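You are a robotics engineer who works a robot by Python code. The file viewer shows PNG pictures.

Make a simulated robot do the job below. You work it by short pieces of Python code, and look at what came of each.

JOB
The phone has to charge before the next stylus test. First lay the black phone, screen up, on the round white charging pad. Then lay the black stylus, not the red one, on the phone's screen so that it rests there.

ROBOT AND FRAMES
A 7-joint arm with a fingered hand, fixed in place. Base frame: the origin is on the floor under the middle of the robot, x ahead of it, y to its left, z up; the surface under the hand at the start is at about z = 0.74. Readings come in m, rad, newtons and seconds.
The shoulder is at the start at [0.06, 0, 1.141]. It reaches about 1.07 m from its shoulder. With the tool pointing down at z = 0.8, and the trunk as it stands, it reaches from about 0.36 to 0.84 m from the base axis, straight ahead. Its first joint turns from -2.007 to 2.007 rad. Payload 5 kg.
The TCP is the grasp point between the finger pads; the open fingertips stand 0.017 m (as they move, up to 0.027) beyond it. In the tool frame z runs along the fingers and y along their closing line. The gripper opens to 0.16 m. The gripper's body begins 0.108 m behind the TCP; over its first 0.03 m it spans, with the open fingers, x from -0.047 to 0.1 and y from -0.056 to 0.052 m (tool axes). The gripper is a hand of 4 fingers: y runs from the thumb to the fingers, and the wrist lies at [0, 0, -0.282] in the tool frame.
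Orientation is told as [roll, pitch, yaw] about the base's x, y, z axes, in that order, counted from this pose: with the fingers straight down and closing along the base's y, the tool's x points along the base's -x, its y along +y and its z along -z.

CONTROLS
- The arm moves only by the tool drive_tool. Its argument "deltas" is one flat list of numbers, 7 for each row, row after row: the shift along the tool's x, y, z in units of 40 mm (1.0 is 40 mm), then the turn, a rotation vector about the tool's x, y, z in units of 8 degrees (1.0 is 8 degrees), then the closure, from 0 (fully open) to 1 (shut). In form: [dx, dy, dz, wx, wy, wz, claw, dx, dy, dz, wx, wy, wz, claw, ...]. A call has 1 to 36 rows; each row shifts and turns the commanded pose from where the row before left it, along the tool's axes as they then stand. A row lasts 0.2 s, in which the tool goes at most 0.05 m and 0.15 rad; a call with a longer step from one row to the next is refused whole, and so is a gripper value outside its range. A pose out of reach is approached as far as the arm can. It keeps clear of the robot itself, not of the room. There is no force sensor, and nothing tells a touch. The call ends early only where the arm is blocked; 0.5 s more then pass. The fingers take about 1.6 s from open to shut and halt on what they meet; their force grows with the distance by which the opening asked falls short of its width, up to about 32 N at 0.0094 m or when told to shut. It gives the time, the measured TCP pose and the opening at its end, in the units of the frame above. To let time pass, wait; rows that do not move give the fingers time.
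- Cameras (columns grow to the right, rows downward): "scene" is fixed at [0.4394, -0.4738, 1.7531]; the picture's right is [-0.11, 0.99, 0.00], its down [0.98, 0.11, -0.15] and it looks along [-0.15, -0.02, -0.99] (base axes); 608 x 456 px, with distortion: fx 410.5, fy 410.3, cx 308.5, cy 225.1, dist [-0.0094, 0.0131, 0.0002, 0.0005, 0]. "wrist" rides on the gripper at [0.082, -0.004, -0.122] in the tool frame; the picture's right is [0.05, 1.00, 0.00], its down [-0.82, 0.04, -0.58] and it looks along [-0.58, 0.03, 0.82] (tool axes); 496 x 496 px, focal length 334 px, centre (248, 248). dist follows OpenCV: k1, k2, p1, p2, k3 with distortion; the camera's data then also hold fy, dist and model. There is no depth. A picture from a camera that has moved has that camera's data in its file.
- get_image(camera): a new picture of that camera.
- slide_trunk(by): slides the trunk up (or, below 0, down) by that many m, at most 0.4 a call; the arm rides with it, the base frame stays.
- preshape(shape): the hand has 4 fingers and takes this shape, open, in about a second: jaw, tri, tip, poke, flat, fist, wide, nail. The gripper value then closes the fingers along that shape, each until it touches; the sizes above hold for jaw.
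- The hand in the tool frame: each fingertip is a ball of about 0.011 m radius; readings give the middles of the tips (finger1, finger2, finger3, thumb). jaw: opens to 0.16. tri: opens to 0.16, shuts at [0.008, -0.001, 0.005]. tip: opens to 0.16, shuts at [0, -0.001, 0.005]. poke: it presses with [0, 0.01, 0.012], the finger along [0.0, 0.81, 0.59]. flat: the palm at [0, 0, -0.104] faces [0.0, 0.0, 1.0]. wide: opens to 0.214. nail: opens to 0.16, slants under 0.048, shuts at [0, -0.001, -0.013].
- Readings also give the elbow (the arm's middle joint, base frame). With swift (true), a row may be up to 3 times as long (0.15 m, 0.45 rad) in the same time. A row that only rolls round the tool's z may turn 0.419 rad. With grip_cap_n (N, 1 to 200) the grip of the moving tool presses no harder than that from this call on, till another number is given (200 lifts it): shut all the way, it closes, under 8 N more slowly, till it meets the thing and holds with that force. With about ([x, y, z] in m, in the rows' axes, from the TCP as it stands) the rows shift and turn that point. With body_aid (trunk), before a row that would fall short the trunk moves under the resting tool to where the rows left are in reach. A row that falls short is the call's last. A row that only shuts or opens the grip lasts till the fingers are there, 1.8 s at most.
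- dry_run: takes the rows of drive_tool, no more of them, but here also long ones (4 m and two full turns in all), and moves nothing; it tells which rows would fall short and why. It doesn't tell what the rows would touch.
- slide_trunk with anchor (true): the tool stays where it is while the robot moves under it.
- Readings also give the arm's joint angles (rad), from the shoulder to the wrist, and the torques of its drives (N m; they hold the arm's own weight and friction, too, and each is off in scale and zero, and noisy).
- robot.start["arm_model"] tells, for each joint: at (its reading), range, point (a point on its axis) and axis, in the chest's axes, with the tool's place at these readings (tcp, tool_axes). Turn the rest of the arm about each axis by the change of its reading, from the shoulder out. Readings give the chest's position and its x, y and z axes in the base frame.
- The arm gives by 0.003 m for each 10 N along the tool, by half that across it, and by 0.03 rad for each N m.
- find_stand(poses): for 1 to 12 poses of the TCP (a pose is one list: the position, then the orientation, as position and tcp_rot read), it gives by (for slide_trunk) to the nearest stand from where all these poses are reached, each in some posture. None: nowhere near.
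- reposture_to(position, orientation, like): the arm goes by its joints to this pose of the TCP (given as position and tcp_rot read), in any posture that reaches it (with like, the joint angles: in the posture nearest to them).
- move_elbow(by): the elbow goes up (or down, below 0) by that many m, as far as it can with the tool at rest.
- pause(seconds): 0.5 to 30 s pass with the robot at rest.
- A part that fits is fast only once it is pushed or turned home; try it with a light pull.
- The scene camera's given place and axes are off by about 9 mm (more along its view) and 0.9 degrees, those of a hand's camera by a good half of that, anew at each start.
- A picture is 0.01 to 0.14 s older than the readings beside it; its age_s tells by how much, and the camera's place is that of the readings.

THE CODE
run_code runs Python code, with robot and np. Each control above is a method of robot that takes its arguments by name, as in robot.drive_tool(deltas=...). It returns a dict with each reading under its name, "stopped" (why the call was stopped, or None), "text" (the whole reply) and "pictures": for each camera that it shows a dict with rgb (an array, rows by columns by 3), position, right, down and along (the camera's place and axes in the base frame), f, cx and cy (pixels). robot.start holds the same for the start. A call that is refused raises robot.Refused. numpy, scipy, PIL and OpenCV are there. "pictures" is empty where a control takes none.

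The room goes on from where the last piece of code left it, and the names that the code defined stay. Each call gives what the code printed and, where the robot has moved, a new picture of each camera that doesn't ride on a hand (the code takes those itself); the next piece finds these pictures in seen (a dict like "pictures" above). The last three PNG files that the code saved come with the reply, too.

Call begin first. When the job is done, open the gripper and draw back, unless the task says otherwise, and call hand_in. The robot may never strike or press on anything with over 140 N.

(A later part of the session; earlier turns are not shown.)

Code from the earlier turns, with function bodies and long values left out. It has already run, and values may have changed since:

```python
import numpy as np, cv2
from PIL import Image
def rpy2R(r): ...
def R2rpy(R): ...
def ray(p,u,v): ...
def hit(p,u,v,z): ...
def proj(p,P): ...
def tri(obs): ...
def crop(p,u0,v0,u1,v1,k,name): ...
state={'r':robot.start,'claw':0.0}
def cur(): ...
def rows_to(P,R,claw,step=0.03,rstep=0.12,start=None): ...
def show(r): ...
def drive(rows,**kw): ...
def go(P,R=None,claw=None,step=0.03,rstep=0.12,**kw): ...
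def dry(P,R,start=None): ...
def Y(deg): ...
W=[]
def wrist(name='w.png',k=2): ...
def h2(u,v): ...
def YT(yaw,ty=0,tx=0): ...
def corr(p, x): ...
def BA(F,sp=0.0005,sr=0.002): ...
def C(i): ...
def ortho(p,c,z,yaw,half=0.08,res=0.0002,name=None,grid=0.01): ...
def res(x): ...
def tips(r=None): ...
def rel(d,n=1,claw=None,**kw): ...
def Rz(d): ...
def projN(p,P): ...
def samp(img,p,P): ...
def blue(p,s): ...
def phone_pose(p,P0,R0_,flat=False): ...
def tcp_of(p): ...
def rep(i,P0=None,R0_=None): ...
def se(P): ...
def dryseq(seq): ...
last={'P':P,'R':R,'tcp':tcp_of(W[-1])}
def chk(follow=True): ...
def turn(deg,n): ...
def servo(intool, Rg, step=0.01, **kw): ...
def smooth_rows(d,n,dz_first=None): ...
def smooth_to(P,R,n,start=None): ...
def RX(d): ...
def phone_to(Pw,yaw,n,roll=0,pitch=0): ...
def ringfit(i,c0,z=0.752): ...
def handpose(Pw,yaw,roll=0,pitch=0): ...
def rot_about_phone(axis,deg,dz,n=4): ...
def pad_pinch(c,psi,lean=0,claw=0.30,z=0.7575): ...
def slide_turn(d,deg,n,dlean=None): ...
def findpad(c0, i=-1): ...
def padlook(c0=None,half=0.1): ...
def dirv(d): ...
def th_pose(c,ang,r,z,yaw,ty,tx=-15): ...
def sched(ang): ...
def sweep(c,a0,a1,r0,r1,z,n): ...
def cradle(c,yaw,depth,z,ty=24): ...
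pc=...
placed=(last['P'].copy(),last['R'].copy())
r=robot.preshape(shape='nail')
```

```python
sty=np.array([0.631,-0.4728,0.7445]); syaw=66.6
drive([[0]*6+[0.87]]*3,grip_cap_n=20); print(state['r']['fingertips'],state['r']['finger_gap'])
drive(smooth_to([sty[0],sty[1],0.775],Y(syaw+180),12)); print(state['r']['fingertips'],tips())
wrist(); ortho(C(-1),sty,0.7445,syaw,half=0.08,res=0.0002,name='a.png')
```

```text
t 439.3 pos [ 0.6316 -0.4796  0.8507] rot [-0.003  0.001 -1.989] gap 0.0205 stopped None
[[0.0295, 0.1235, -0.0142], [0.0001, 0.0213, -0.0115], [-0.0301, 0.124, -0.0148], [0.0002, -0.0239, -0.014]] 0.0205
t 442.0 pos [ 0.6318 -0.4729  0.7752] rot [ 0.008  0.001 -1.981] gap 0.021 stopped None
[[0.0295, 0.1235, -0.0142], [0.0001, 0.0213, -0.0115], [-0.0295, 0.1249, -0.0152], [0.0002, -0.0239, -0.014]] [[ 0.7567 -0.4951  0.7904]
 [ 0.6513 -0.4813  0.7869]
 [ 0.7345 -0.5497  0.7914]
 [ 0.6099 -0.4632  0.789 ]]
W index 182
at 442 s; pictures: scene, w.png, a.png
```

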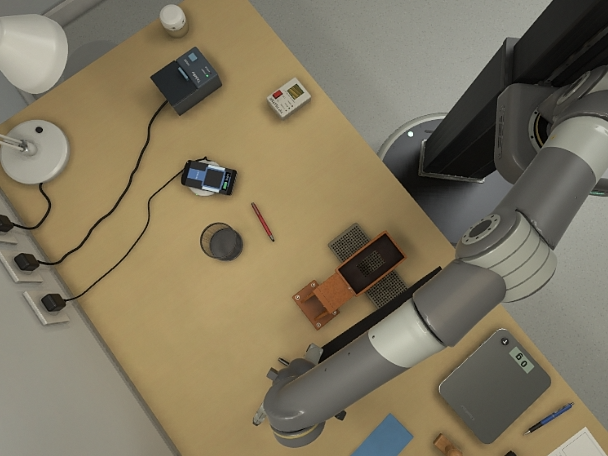

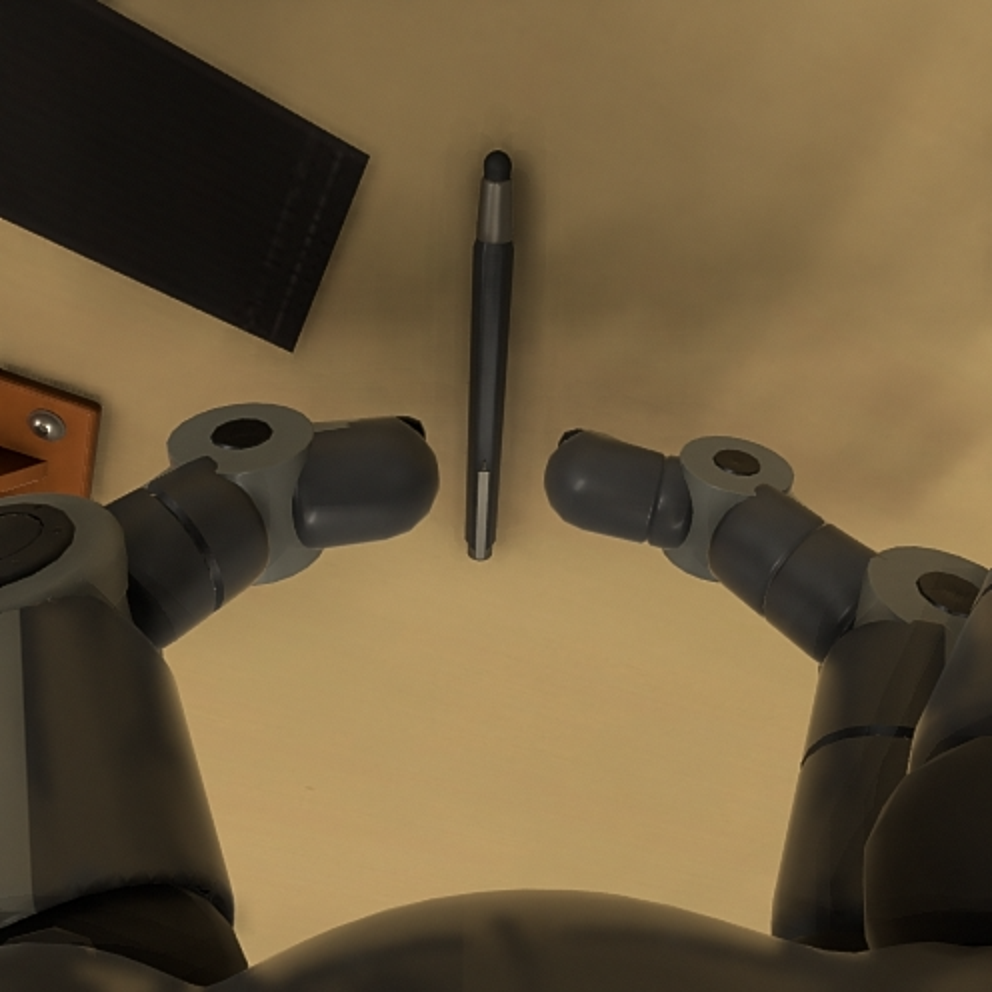

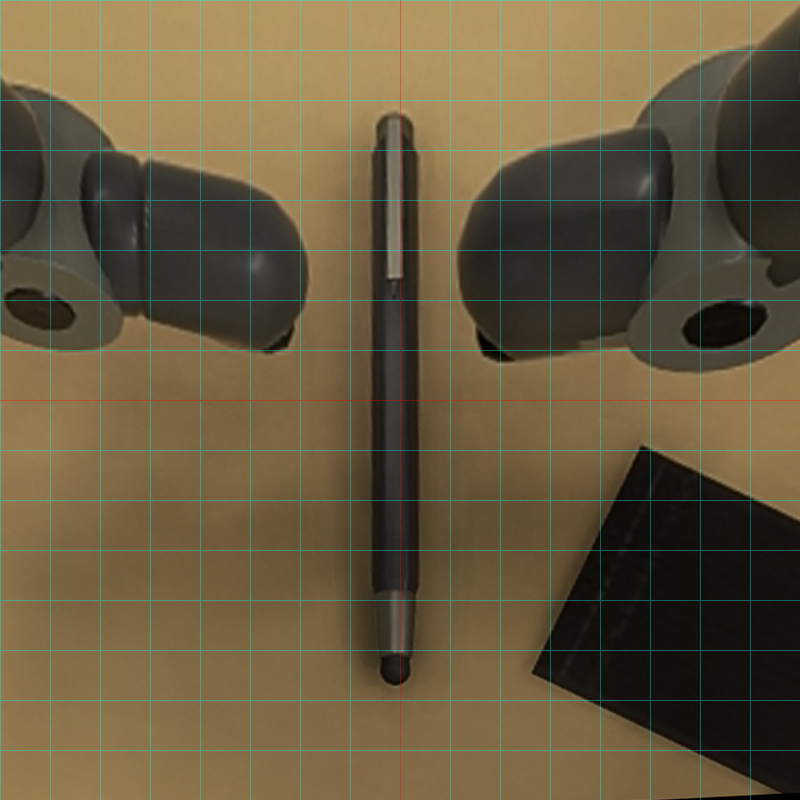

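```python
Rs=Y(syaw+180)
sxy=np.array([0.6327,-0.4738])
def st(): r=state['r']; print('   ',r['fingertips'],r['joint torques'])
drive(smooth_to([sxy[0],sxy[1],0.749],Rs,8)); st()
drive(smooth_to([sxy[0],sxy[1],0.744],Rs,3)); st()
wrist(); ortho(C(-1),sty,0.7445,syaw,half=0.08,res=0.0002,name='a.png')
```

```text
t 443.7 pos [ 0.6335 -0.4729  0.7489] rot [-0.001 -0.002 -1.978] gap 0.021 stopped None
    [[0.0295, 0.1235, -0.0142], [0.0001, 0.0213, -0.0115], [-0.0295, 0.1249, -0.0152], [0.0002, -0.0239, -0.014]] [-1.5, -41.27, -1.36, -10.76, -0.28, -0.51, 0.3]
t 444.7 pos [ 0.6324 -0.4739  0.7444] rot [-0.001 -0.002 -1.978] gap 0.021 stopped None
    [[0.0295, 0.1235, -0.0142], [0.0001, 0.0213, -0.0115], [-0.0295, 0.1249, -0.0152], [0.0002, -0.0239, -0.014]] [-1.41, -40.43, -1.55, -11.12, -0.38, -0.51, 0.15]
W index 183
at 445 s; pictures: scene, w.png, a.png
```

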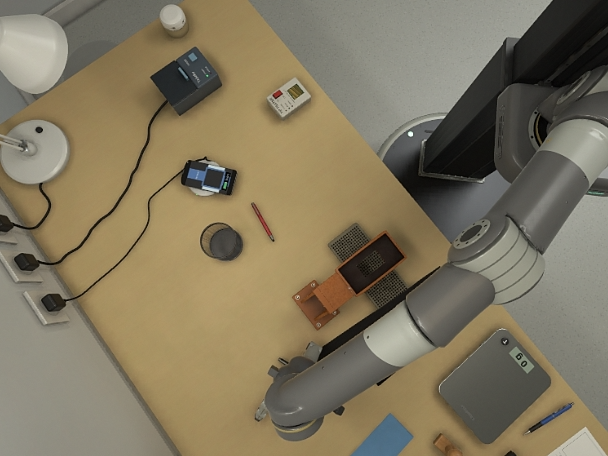

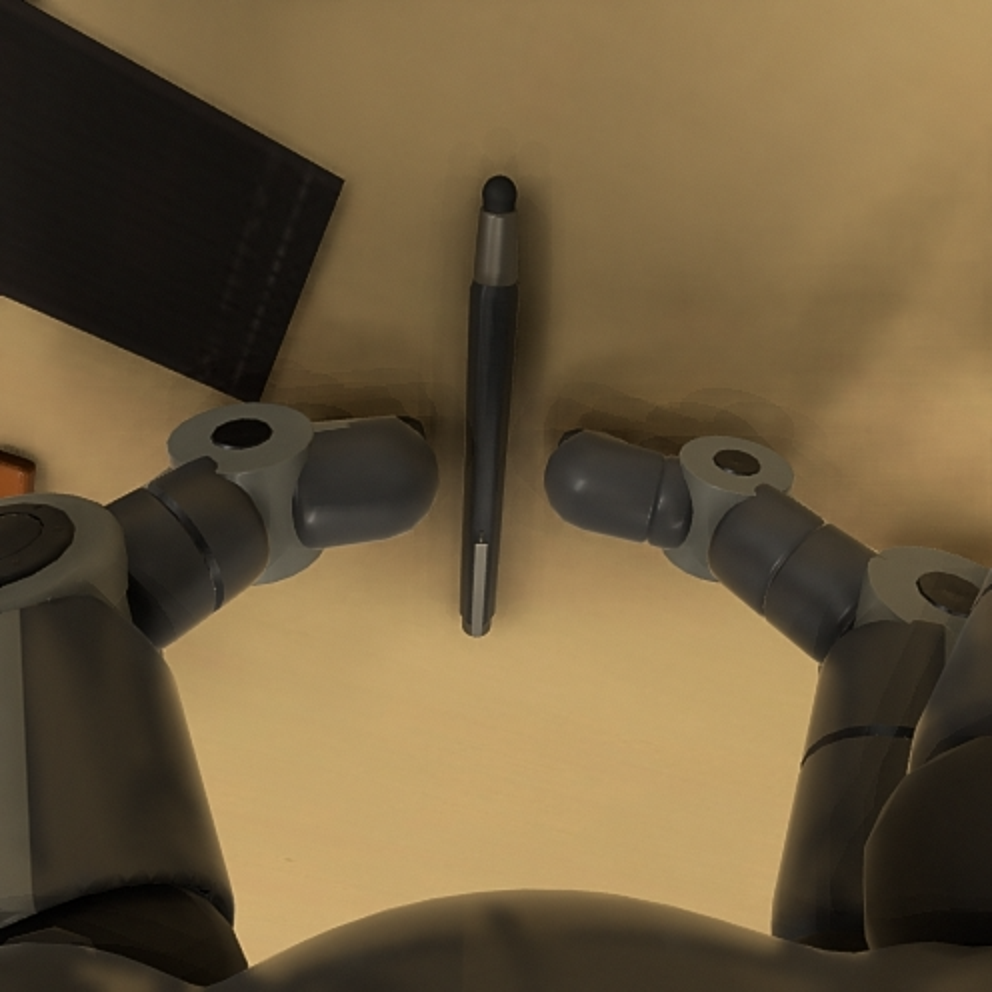

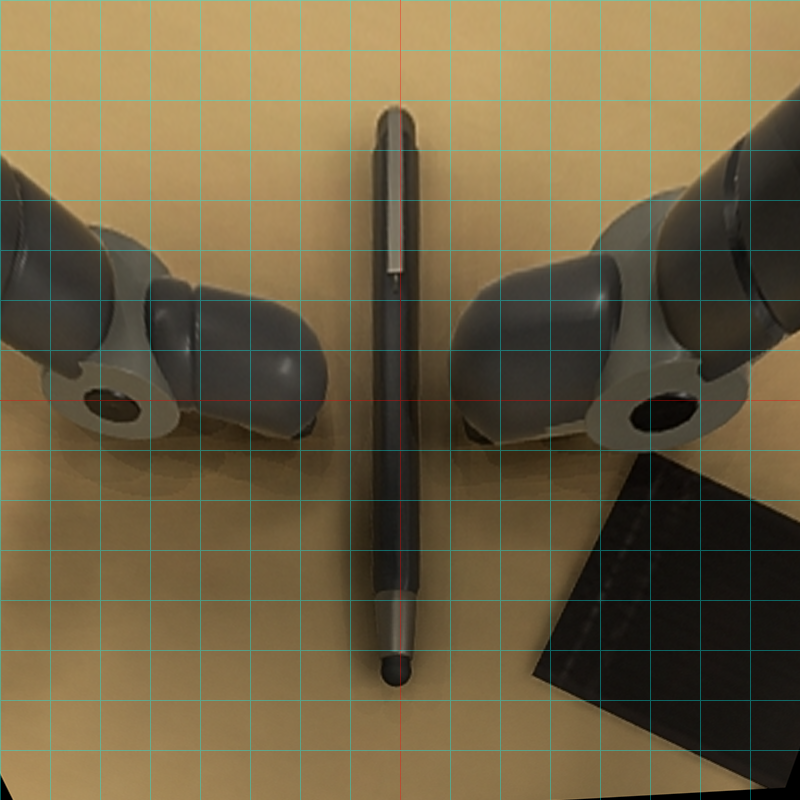

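```python
rel([-0.0007,0.0003,-0.0015],2); st()
for k in range(3):
    if state['r']['joint torques'][1]>-37.5: break
    rel([0,0,-0.0015],2); st()
wrist()
```

```text
t 445.5 pos [ 0.6327 -0.4743  0.7429] rot [-0.001 -0.002 -1.978] gap 0.021 stopped None
    [[0.0295, 0.1235, -0.0142], [0.0001, 0.0213, -0.0115], [-0.0295, 0.1249, -0.0152], [0.0002, -0.0239, -0.014]] [-1.65, -39.88, -1.45, -10.99, -0.48, -0.42, 0.23]
t 446.0 pos [ 0.6327 -0.4727  0.7415] rot [-0.001 -0.002 -1.978] gap 0.021 stopped None
    [[0.0295, 0.1235, -0.0142], [0.0001, 0.0213, -0.0115], [-0.0295, 0.1249, -0.0152], [0.0002, -0.0239, -0.014]] [-1.22, -40.24, -1.31, -10.87, -0.33, -0.6, 0.27]
t 446.5 pos [ 0.6326 -0.474   0.7393] rot [-0.001 -0.002 -1.978] gap 0.021 stopped None
    [[0.0295, 0.1235, -0.0142], [0.0001, 0.0213, -0.0115], [-0.0295, 0.1249, -0.0152], [0.0002, -0.0239, -0.014]] [-1.4, -40.47, -1.5, -10.83, -0.38, -0.53, 0.24]
t 447.1 pos [ 0.6313 -0.4727  0.7387] rot [-0.001 -0.002 -1.978] gap 0.0212 stopped None
    [[0.0295, 0.1235, -0.0142], [0.0001, 0.0213, -0.0115], [-0.0295, 0.1249, -0.0152], [0.0002, -0.0239, -0.014]] [-1.95, -40.39, -1.22, -10.03, -0.17, -0.52, 0.34]
W index 184
at 447 s; pictures: scene, w.png
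```

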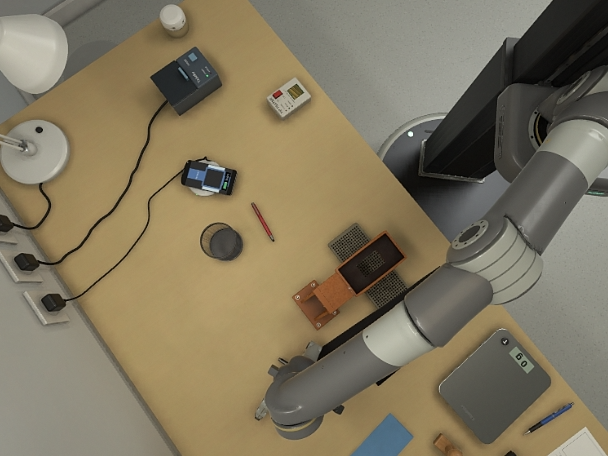

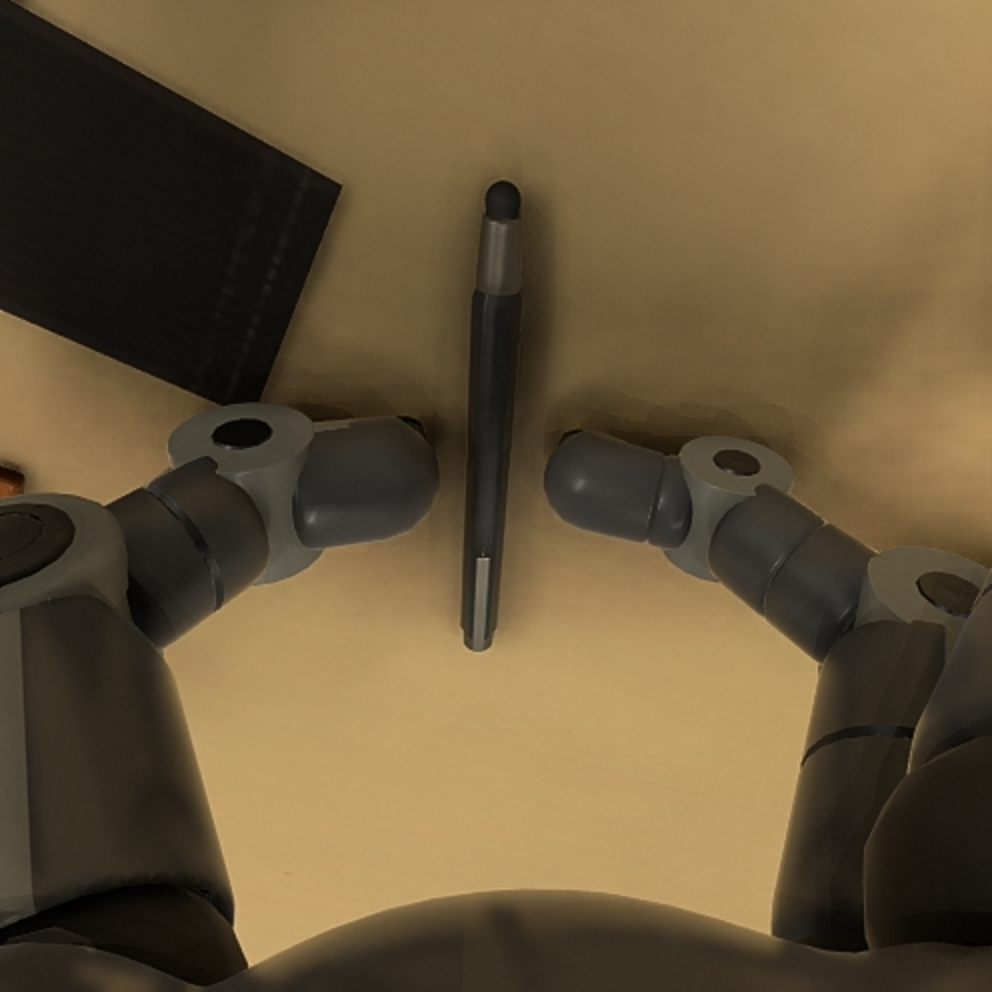

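```python
rel([0,0,-0.0012],2); st()
drive([[0]*6+[1.0]]*3,grip_cap_n=5); st(); wrist('w0.png')
rel([0,0,0.016],3); st(); wrist()
```

```text
t 447.8 pos [ 0.631  -0.4726  0.7383] rot [ 0.001 -0.002 -1.978] gap 0.0213 stopped None
    [[0.0295, 0.1235, -0.0142], [0.0001, 0.0213, -0.0115], [-0.0295, 0.1249, -0.0152], [-0.0001, -0.0227, -0.0141]] [-1.04, -37.79, -1.72, -9.32, -0.49, -0.57, 0.27]
t 448.9 pos [ 0.6308 -0.473   0.7385] rot [ 0.001 -0.002 -1.978] gap 0.0029 stopped None
    [[0.0295, 0.1235, -0.0142], [0.0, 0.0117, -0.0131], [-0.0295, 0.1249, -0.0152], [0.0006, -0.0152, -0.0138]] [-1.98, -37.53, -1.34, -8.88, -0.33, -0.47, 0.31]
W index 185
t 449.9 pos [ 0.6315 -0.4723  0.7532] rot [-0.006  0.003 -1.976] gap 0.0019 stopped None
    [[0.0298, 0.11, -0.0033], [-0.0003, 0.009, -0.0118], [-0.0301, 0.1044, 0.0005], [0.0006, -0.0152, -0.0138]] [-0.89, -39.85, -1.6, -10.57, -0.46, -0.39, 0.16]
W index 186
at 450 s; pictures: scene, w0.png, w.png
```

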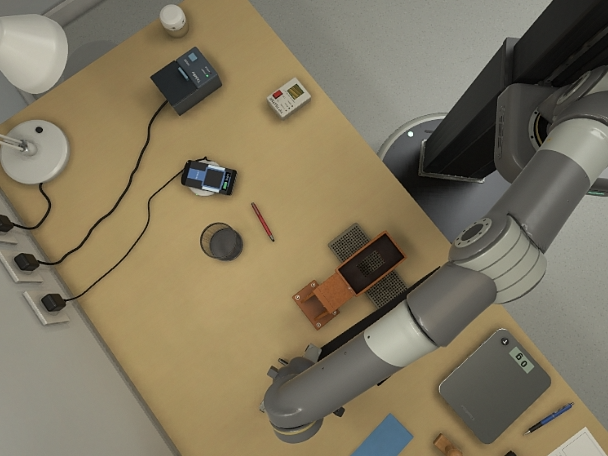

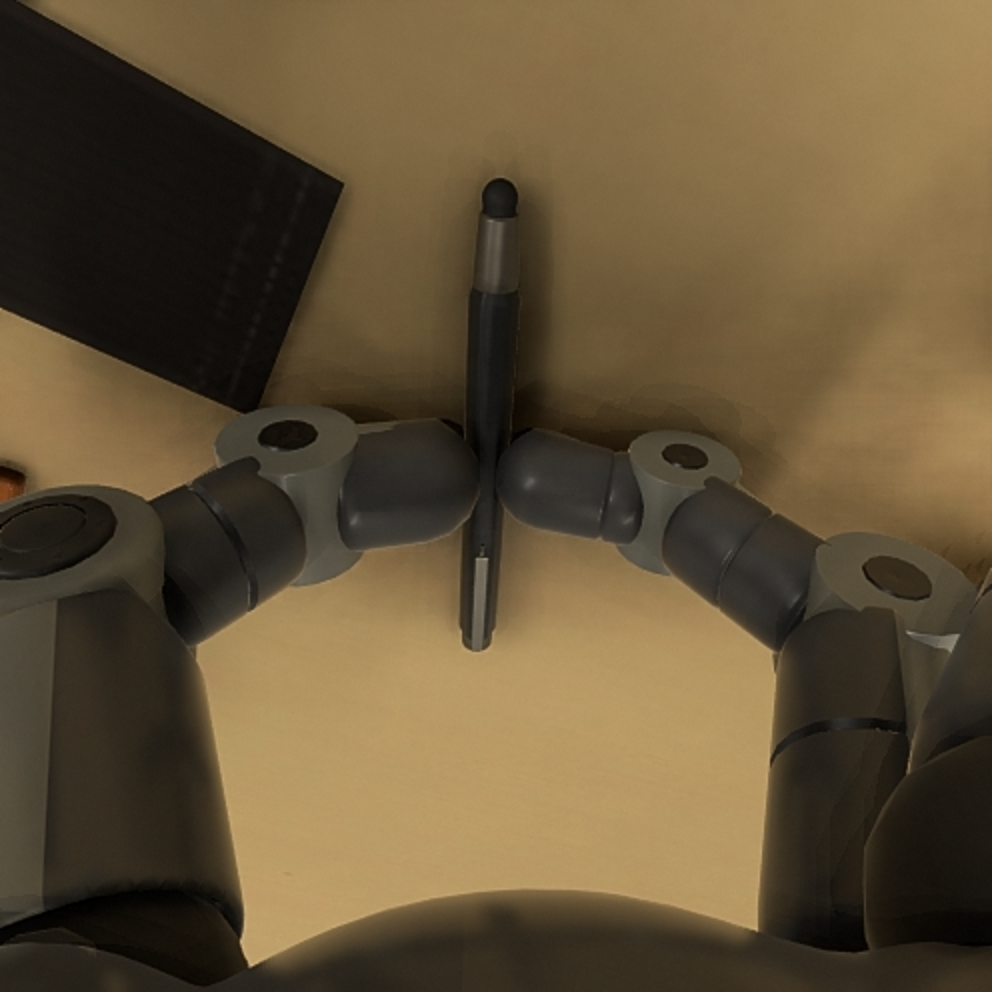

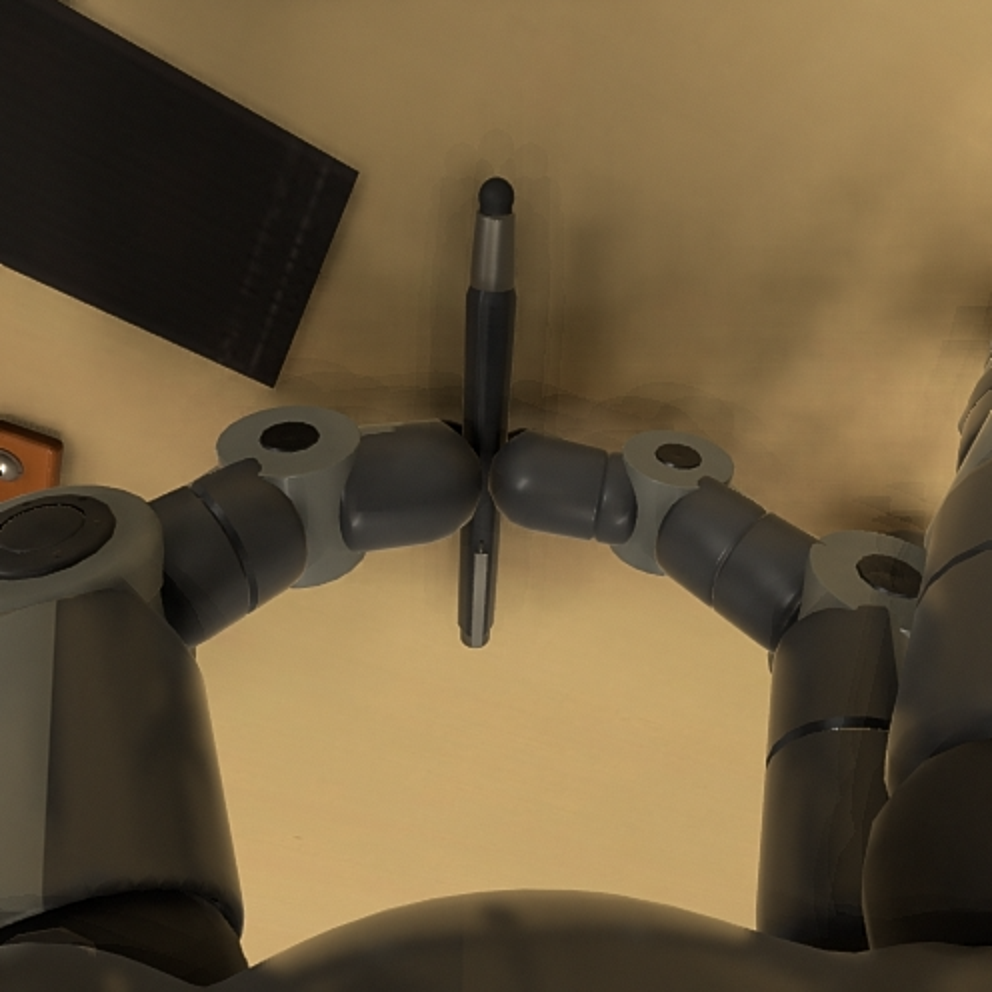

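```python
def styfit(i):
    # stylus axis in the tool frame from its silhouette: widths give the depth
    p=W[i]; g=p['rgb'].astype(float); lum=g[...,0]
    out=[]
    for v in (150,170,190,285,300):
        row=lum[v,215:275]; bg=np.percentile(row,85); m=np.where(row<0.62*bg)[0]
        out.append((v,215+m.min(),215+m.max()) if len(m) else None)
    col=lum[70:340,232:256].min(1); bg=np.median(lum[70:80,225:265]); m=np.where(col<0.5*bg)[0]
    print(i,out,'ends',70+m.min(),70+m.max())
rel([0,0,0.016],3); wrist(); r=robot.pause(seconds=2); state['r']=r; wrist(); st()
for i in (185,186,187,188): styfit(i)
Image.fromarray(np.hstack([W[i]['rgb'][70:340,200:290] for i in (185,186,187,188)])).resize((1080,810),Image.BICUBIC).save('a.png')
```

```text
t 450.8 pos [ 0.6311 -0.4736  0.769 ] rot [-0.006  0.003 -1.976] gap 0.0018 stopped None
W index 187
W index 188
    [[0.0298, 0.11, -0.0033], [-0.0003, 0.009, -0.0118], [-0.0298, 0.1003, 0.0009], [0.0006, -0.0152, -0.0138]] [-1.6, -40.37, -1.74, -10.97, -0.38, -0.49, 0.2]
185 [(150, np.int64(234), np.int64(266)), (170, np.int64(234), np.int64(268)), (190, np.int64(233), np.int64(262)), (285, np.int64(231), np.int64(249)), (300, np.int64(230), np.int64(248))] ends 89 319
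186 [(150, np.int64(233), np.int64(257)), (170, np.int64(233), np.int64(256)), (190, np.int64(232), np.int64(254)), (285, np.int64(230), np.int64(247)), (300, np.int64(229), np.int64(246))] ends 89 317
187 [(150, np.int64(233), np.int64(257)), (170, np.int64(233), np.int64(256)), (190, np.int64(232), np.int64(254)), (285, np.int64(230), np.int64(248)), (300, np.int64(229), np.int64(246))] ends 89 317
188 [(150, np.int64(233), np.int64(257)), (170, np.int64(233), np.int64(256)), (190, np.int64(232), np.int64(254)), (285, np.int64(230), np.int64(248)), (300, np.int64(229), np.int64(246))] ends 89 317
at 453 s; pictures: scene, w.png, a.png
```

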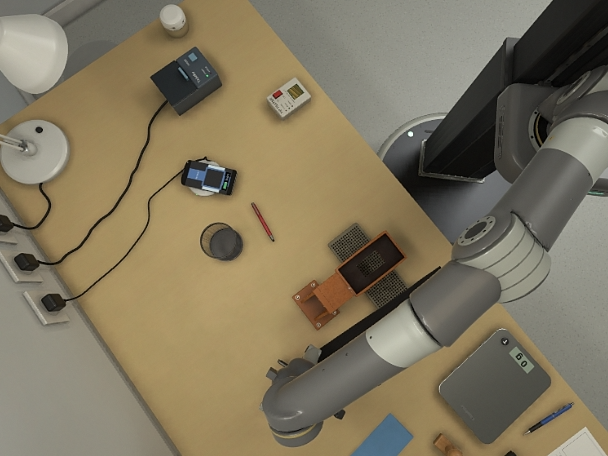

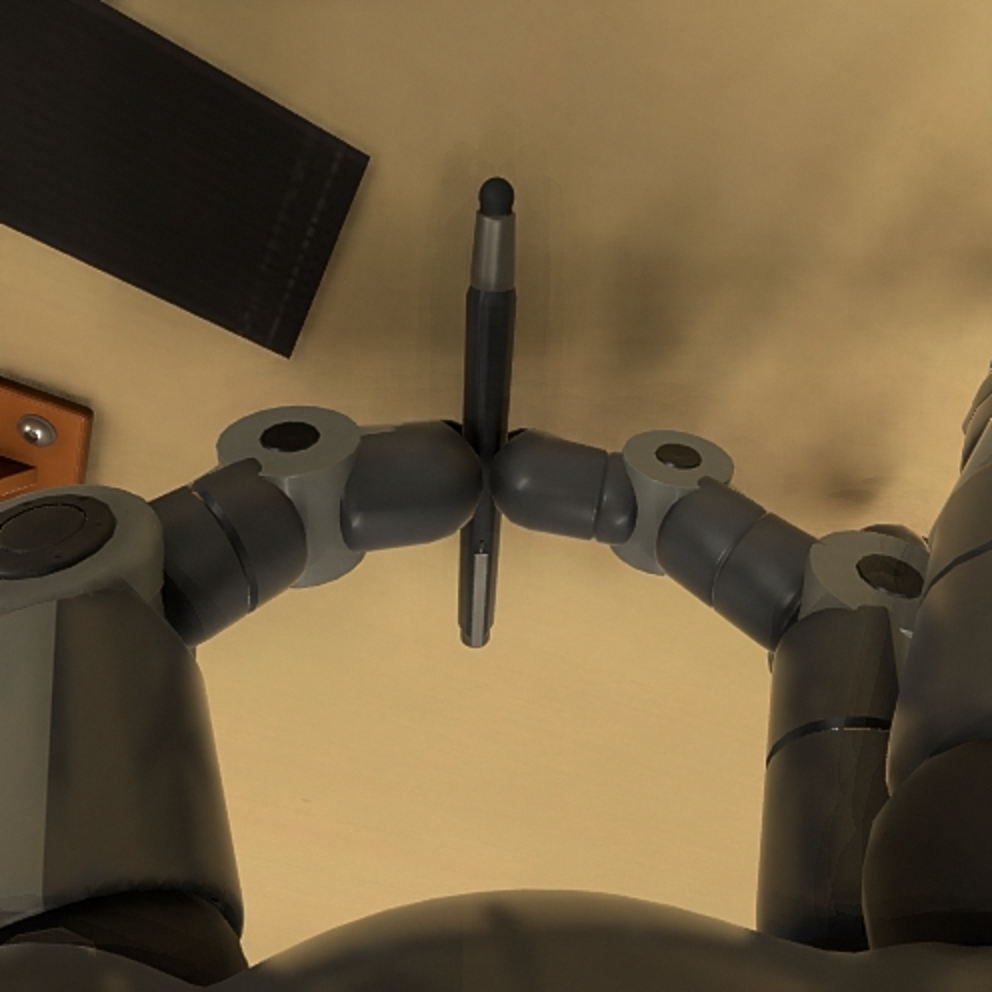

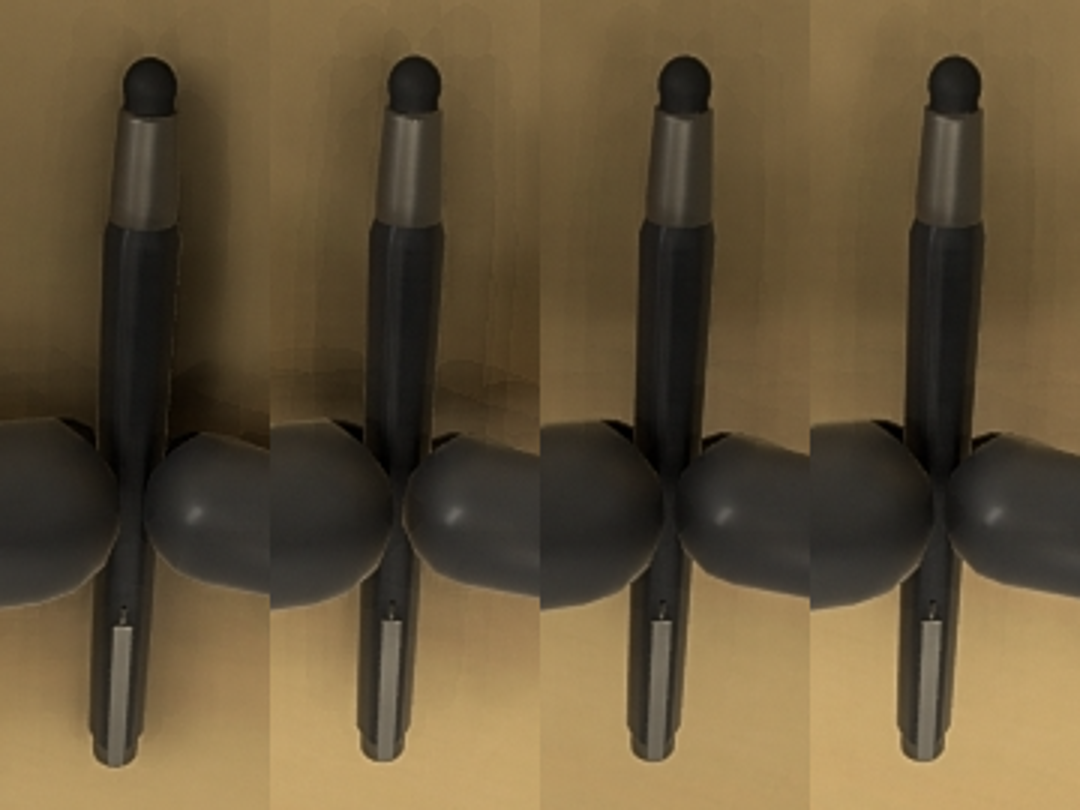

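```python
dryseq([(np.array([0.57,-0.56,0.772]),Y(200)),(np.array([0.55,-0.585,0.772]),Y(130)),(np.array([0.55,-0.585,0.772]),Y(90)),(np.array([0.52,-0.60,0.878]),Y(88)),(np.array([0.215,-0.74,0.878]),Y(84.5)),(np.array([0.198,-0.7566,0.80]),Y(84.5)),(np.array([0.198,-0.7566,0.757]),Y(84.5))])
drive(smooth_to([0.565,-0.57,0.772],Y(190),22)); wrist(); styfit(-1)
drive(smooth_to([0.55,-0.585,0.772],Y(90),34)); wrist(); styfit(-1); st(); print(state['r']['joint angles'])
```

```text
17 every row is in reach
fingertips at the last pose, as now bent (base frame): [[0.086, -0.775, 0.759], [0.19, -0.755, 0.768], [0.101, -0.716, 0.755], [0.213, -0.757, 0.77]]
t 457.5 pos [ 0.5655 -0.5695  0.7705] rot [ 0.     0.005 -2.967] gap 0.0018 stopped None
W index 189
-1 [(150, np.int64(233), np.int64(257)), (170, np.int64(233), np.int64(256)), (190, np.int64(232), np.int64(254)), (285, np.int64(230), np.int64(247)), (300, np.int64(229), np.int64(246))] ends 89 323
t 464.3 pos [ 0.5493 -0.5858  0.7722] rot [0.    0.005 1.569] gap 0.0018 stopped None
W index 190
-1 [(150, np.int64(233), np.int64(257)), (170, np.int64(233), np.int64(256)), (190, np.int64(232), np.int64(255)), (285, np.int64(230), np.int64(248)), (300, np.int64(229), np.int64(247))] ends 89 323
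    [[0.0298, 0.11, -0.0033], [-0.0003, 0.009, -0.0118], [-0.0298, 0.1003, 0.0009], [0.0006, -0.0152, -0.0138]] [-1.24, -40.3, -5.3, -8.84, -0.5, -0.41, 0.28]
[0.646, 1.33, -0.745, 0.67, 0.288, 1.559, 1.588]
at 464 s; pictures: scene, w.png
```

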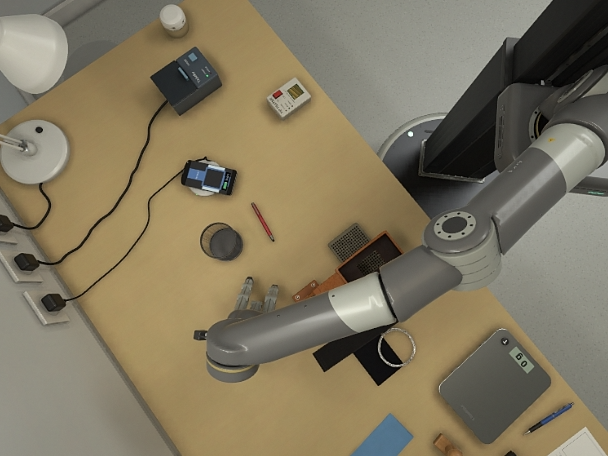

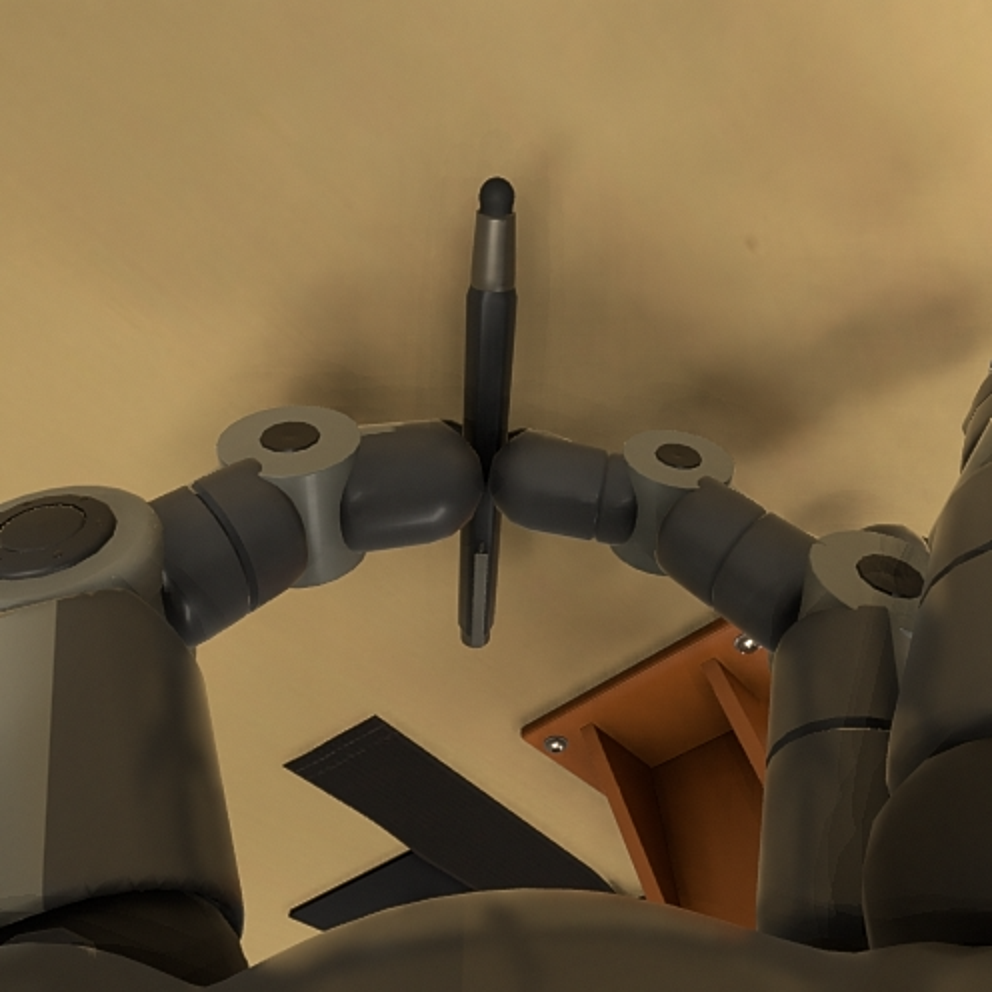

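```python
drive(smooth_to([0.545,-0.585,0.885],Y(89),14))
drive(smooth_to([0.20,-0.745,0.885],Y(84.5),30)); wrist(); styfit(-1)
drive(smooth_to([0.197,-0.7566,0.80],Y(84.5),12)); 
last.update(P=placed[0],R=placed[1]); chk(False); styfit(-1)
```

```text
t 467.5 pos [ 0.5445 -0.5839  0.8851] rot [ 0.002 -0.003  1.559] gap 0.0018 stopped None
t 473.9 pos [ 0.2009 -0.7449  0.8862] rot [0.001 0.002 1.466] gap 0.0015 stopped None
W index 191
-1 [(150, np.int64(235), np.int64(256)), (170, np.int64(219), np.int64(255)), (190, np.int64(232), np.int64(274)), (285, np.int64(229), np.int64(247)), (300, np.int64(229), np.int64(246))] ends 70 315
t 476.5 pos [ 0.1964 -0.7552  0.7997] rot [0.002 0.    1.475] gap 0.0014 stopped None
W index 192
-1 phone [ 0.1973 -0.7613  0.765 ] [ 0.6 29.5 84.7] err 38.8 | in tool [ 0.0062 -0.0006  0.0336] [ 0.6 29.5  0.2]
    [[0.0298, 0.11, -0.0033], [-0.0002, 0.0097, -0.0121], [-0.0308, 0.1006, 0.0019], [-0.0006, -0.0141, -0.0146]] [-1.97, -41.29, -4.68, -8.4, -0.45, -0.54, 0.24] s,e [ 0.0746 -0.3787]
-1 [(150, np.int64(215), np.int64(274)), (170, np.int64(238), np.int64(254)), (190, np.int64(238), np.int64(252)), (285, np.int64(230), np.int64(248)), (300, np.int64(229), np.int64(247))] ends 213 236
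at 477 s; pictures: scene, w.png
```

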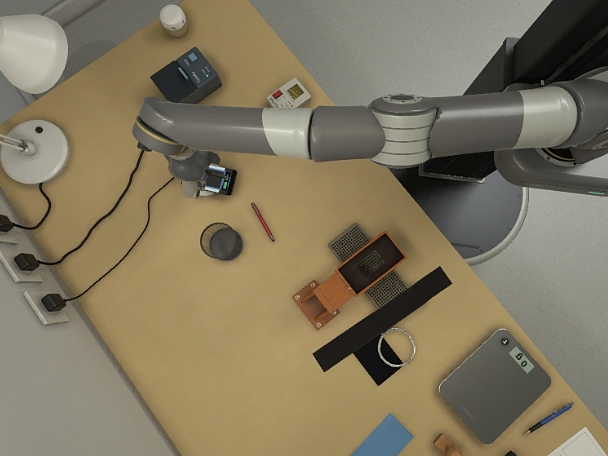

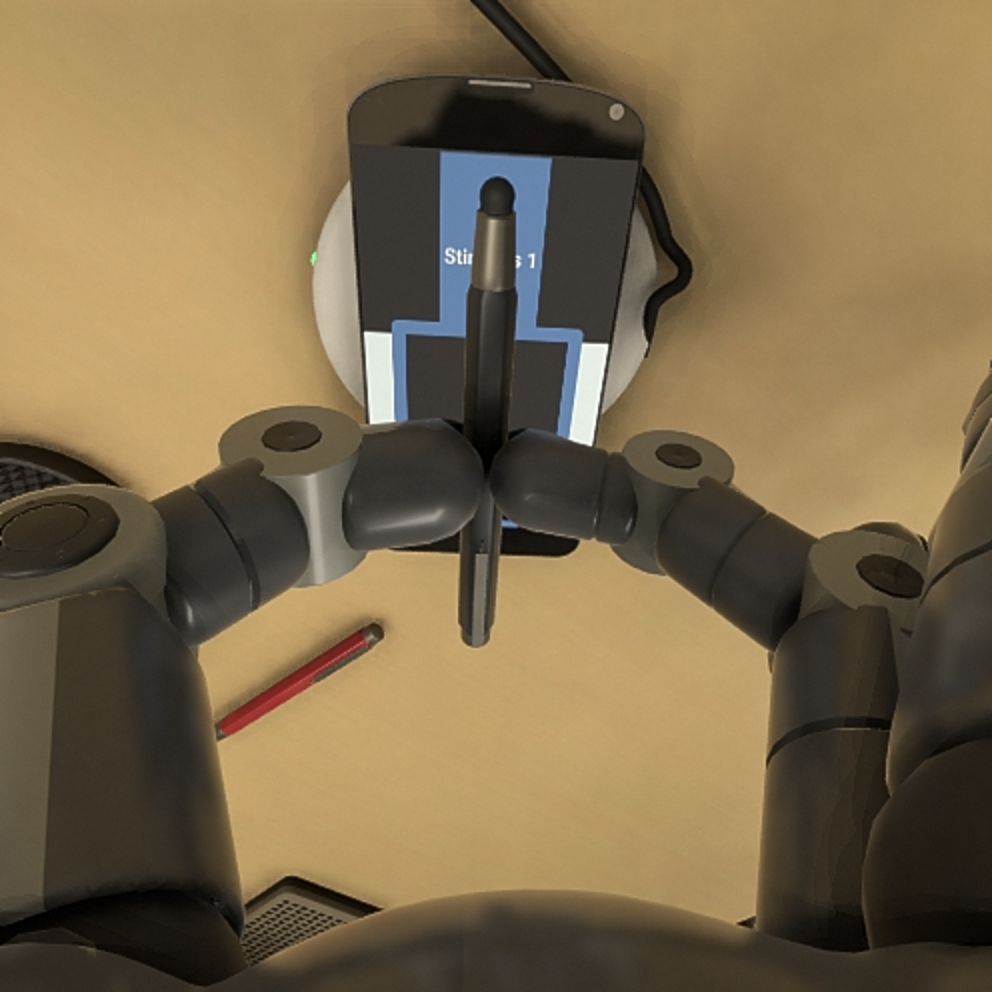

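```python
last.update(P=placed[0],R=placed[1])
drive(smooth_to([0.1962,-0.7564,0.766],Y(84.5),10)); st(); wrist()
ortho(C(-1),placed[0],0.763,84.5,half=0.08,res=0.0002,name='a.png')
```

```text
t 478.7 pos [ 0.1962 -0.7571  0.7676] rot [0.002 0.    1.475] gap 0.0014 stopped None
    [[0.0298, 0.11, -0.0033], [-0.0002, 0.0097, -0.0121], [-0.0308, 0.1006, 0.0019], [-0.0006, -0.0141, -0.0146]] [-1.36, -40.78, -4.53, -8.83, -0.56, -0.47, 0.26]
W index 193
at 479 s; pictures: scene, w.png, a.png
```

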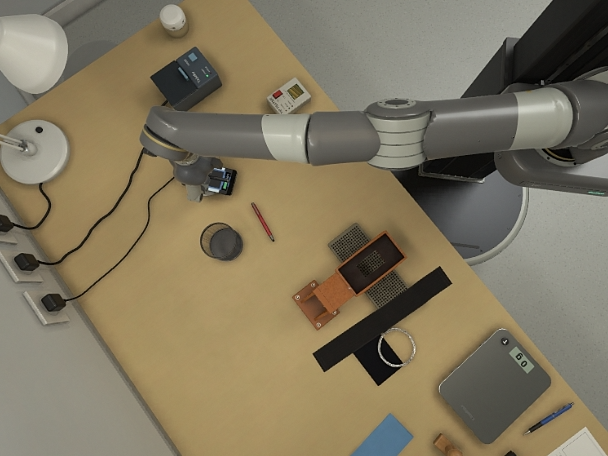

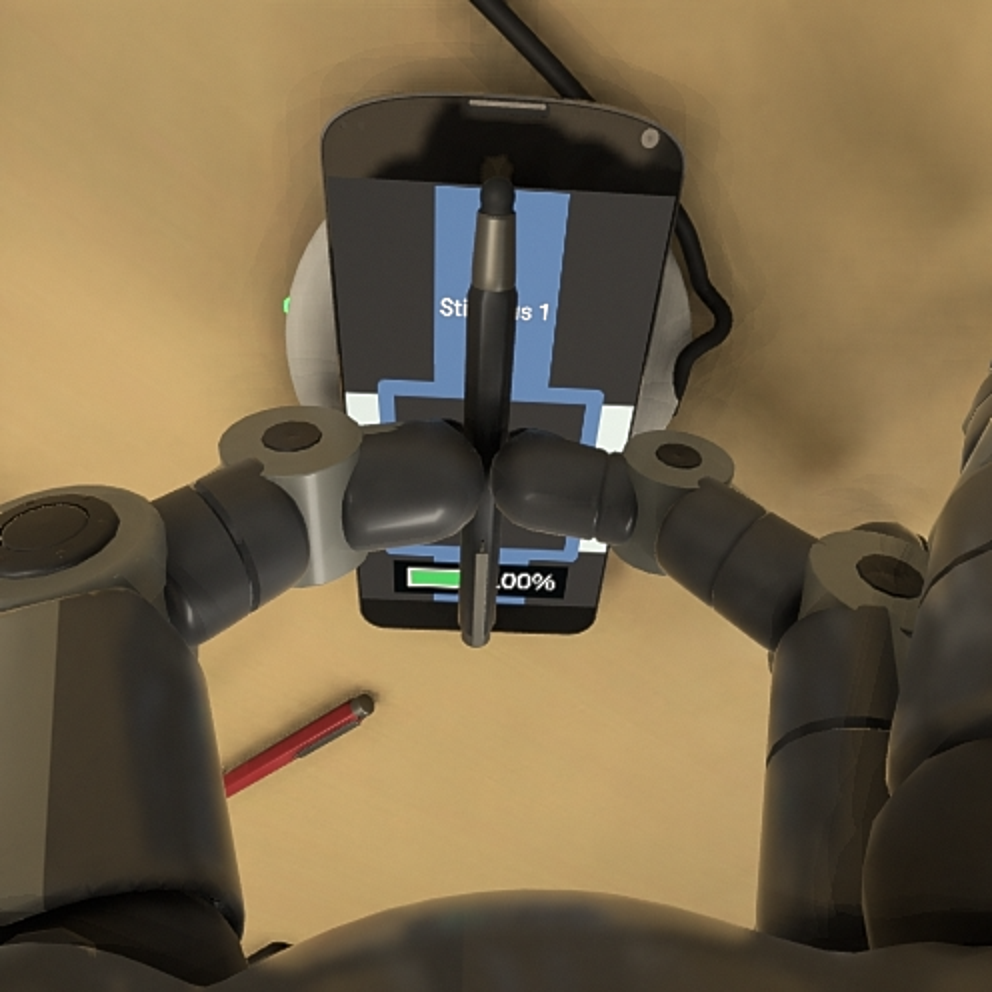

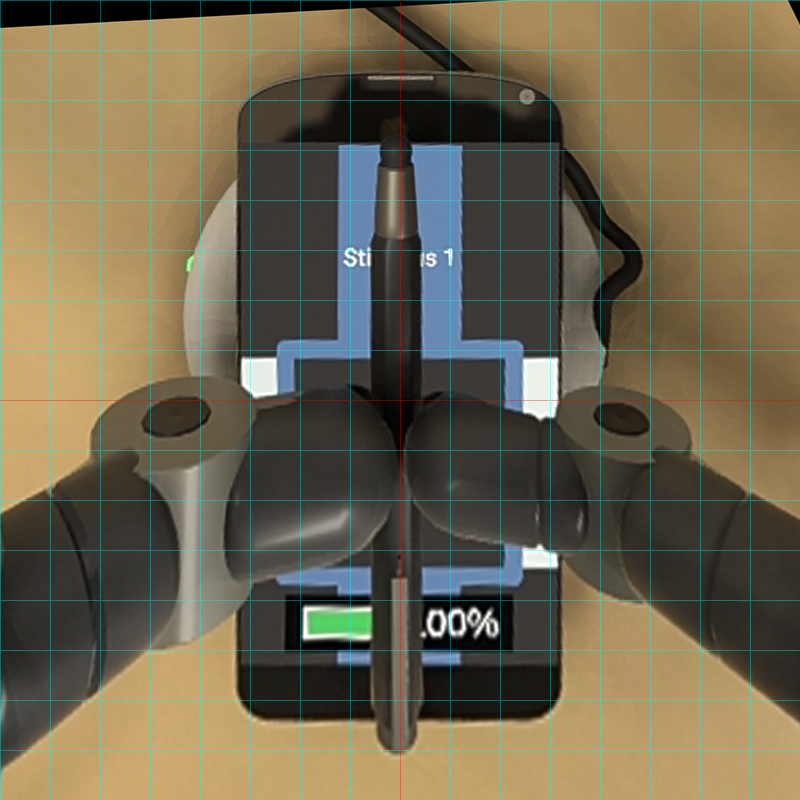

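```python
rel([0,-0.0005,-0.004],3); st(); wrist()
rel([0,0,-0.0015],2); st(); wrist()
Image.fromarray(np.hstack([W[i]['rgb'][60:340,190:300] for i in (-3,-2,-1)])).resize((990,840),Image.BICUBIC).save('a.png')
```

```text
t 479.4 pos [ 0.1962 -0.7572  0.7625] rot [0.002 0.    1.475] gap 0.0014 stopped None
    [[0.0298, 0.11, -0.0033], [-0.0002, 0.0097, -0.0121], [-0.0308, 0.1006, 0.0019], [-0.0006, -0.0141, -0.0146]] [-1.74, -41.39, -4.39, -9.35, -0.49, -0.56, 0.27]
W index 194
t 480.0 pos [ 0.1961 -0.7596  0.7611] rot [0.002 0.    1.475] gap 0.0014 stopped None
    [[0.0298, 0.11, -0.0033], [-0.0002, 0.0097, -0.0121], [-0.0308, 0.1006, 0.0019], [-0.0006, -0.0141, -0.0146]] [-1.56, -41.56, -4.1, -8.62, -0.45, -0.53, 0.27]
W index 195
at 480 s; pictures: scene, w.png, a.png
```

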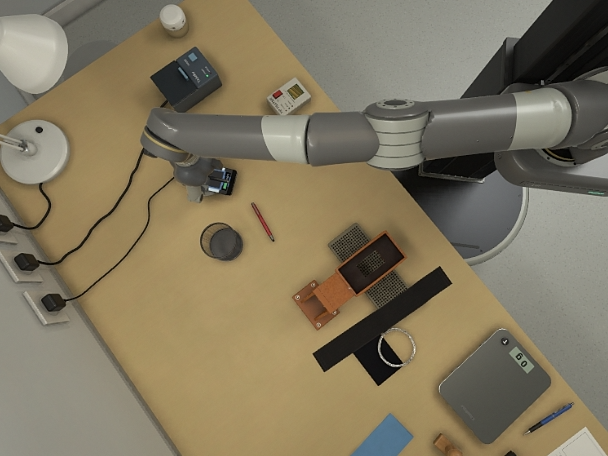

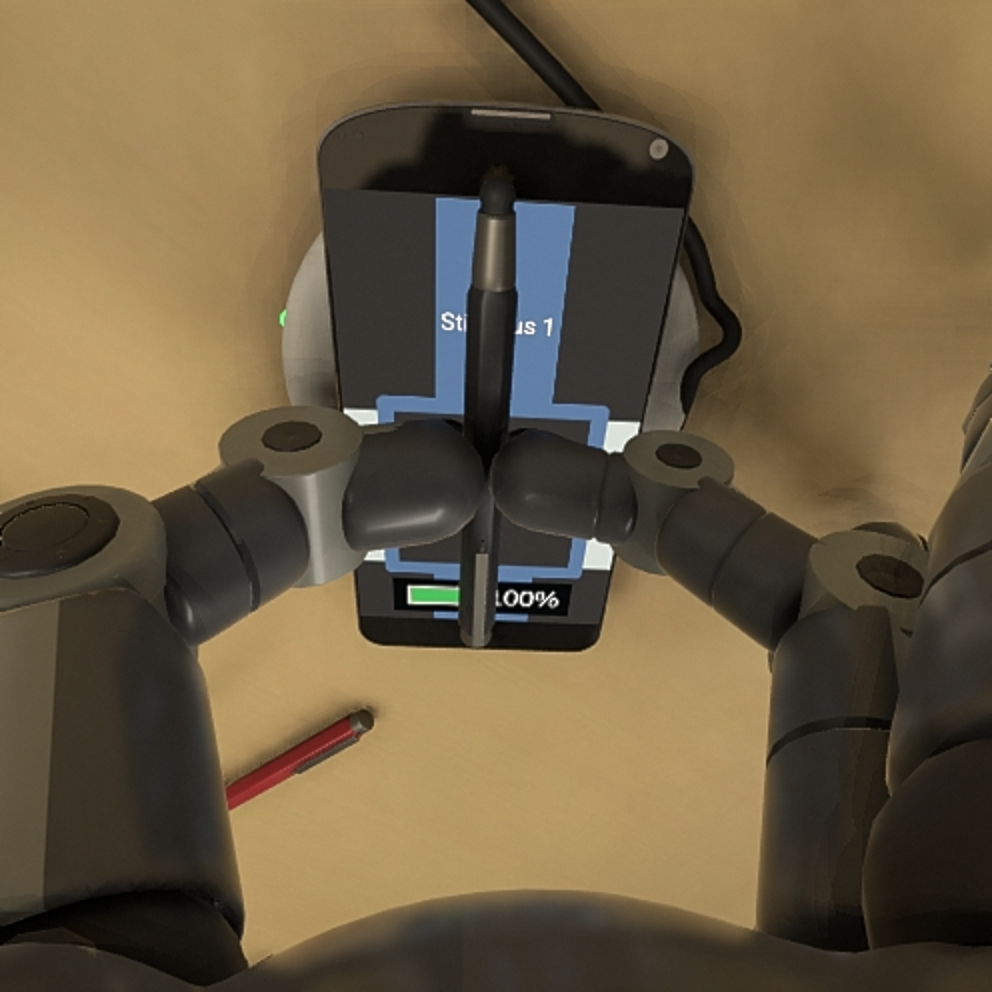

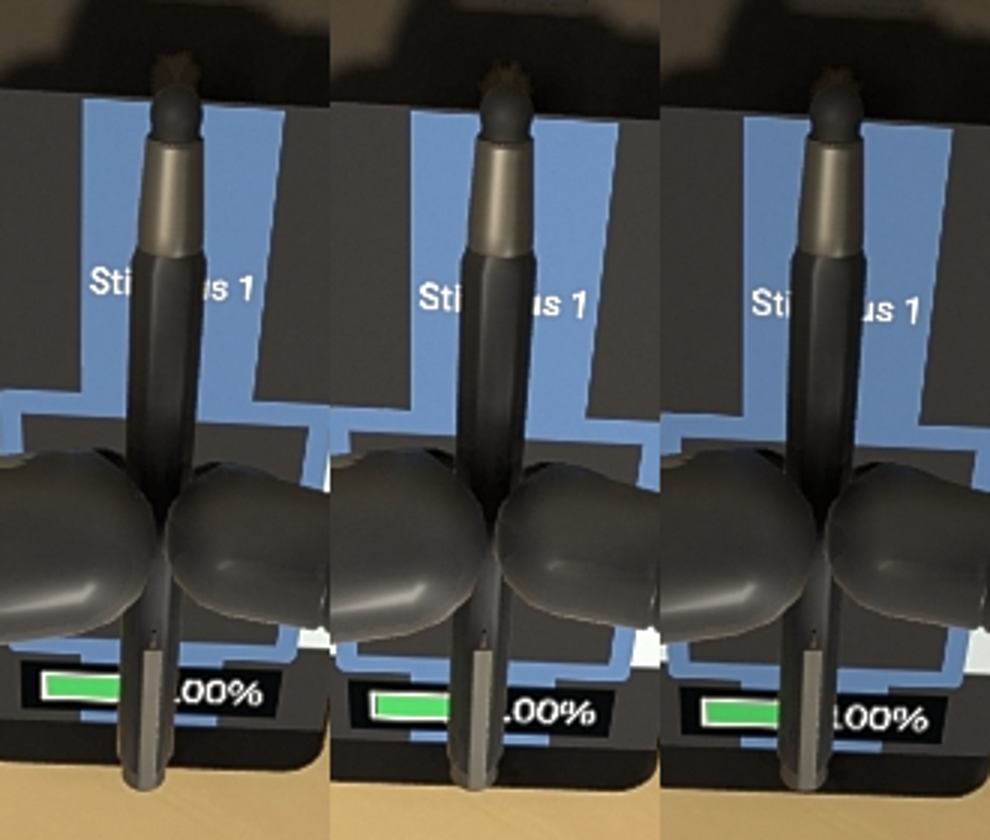

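```python
rel([0,0,-0.0012],2); st(); wrist()
Image.fromarray(np.hstack([W[i]['rgb'][60:340,190:300] for i in (-3,-2,-1)])).resize((990,840),Image.BICUBIC).save('a.png')
```

```text
t 480.6 pos [ 0.196  -0.7596  0.7603] rot [0.002 0.    1.475] gap 0.0014 stopped None
    [[0.0298, 0.11, -0.0033], [-0.0002, 0.0097, -0.0121], [-0.0308, 0.1006, 0.0019], [-0.0006, -0.0141, -0.0146]] [-2.01, -41.46, -4.22, -9.14, -0.51, -0.5, 0.17]
W index 196
at 481 s; pictures: scene, w.png, a.png
```

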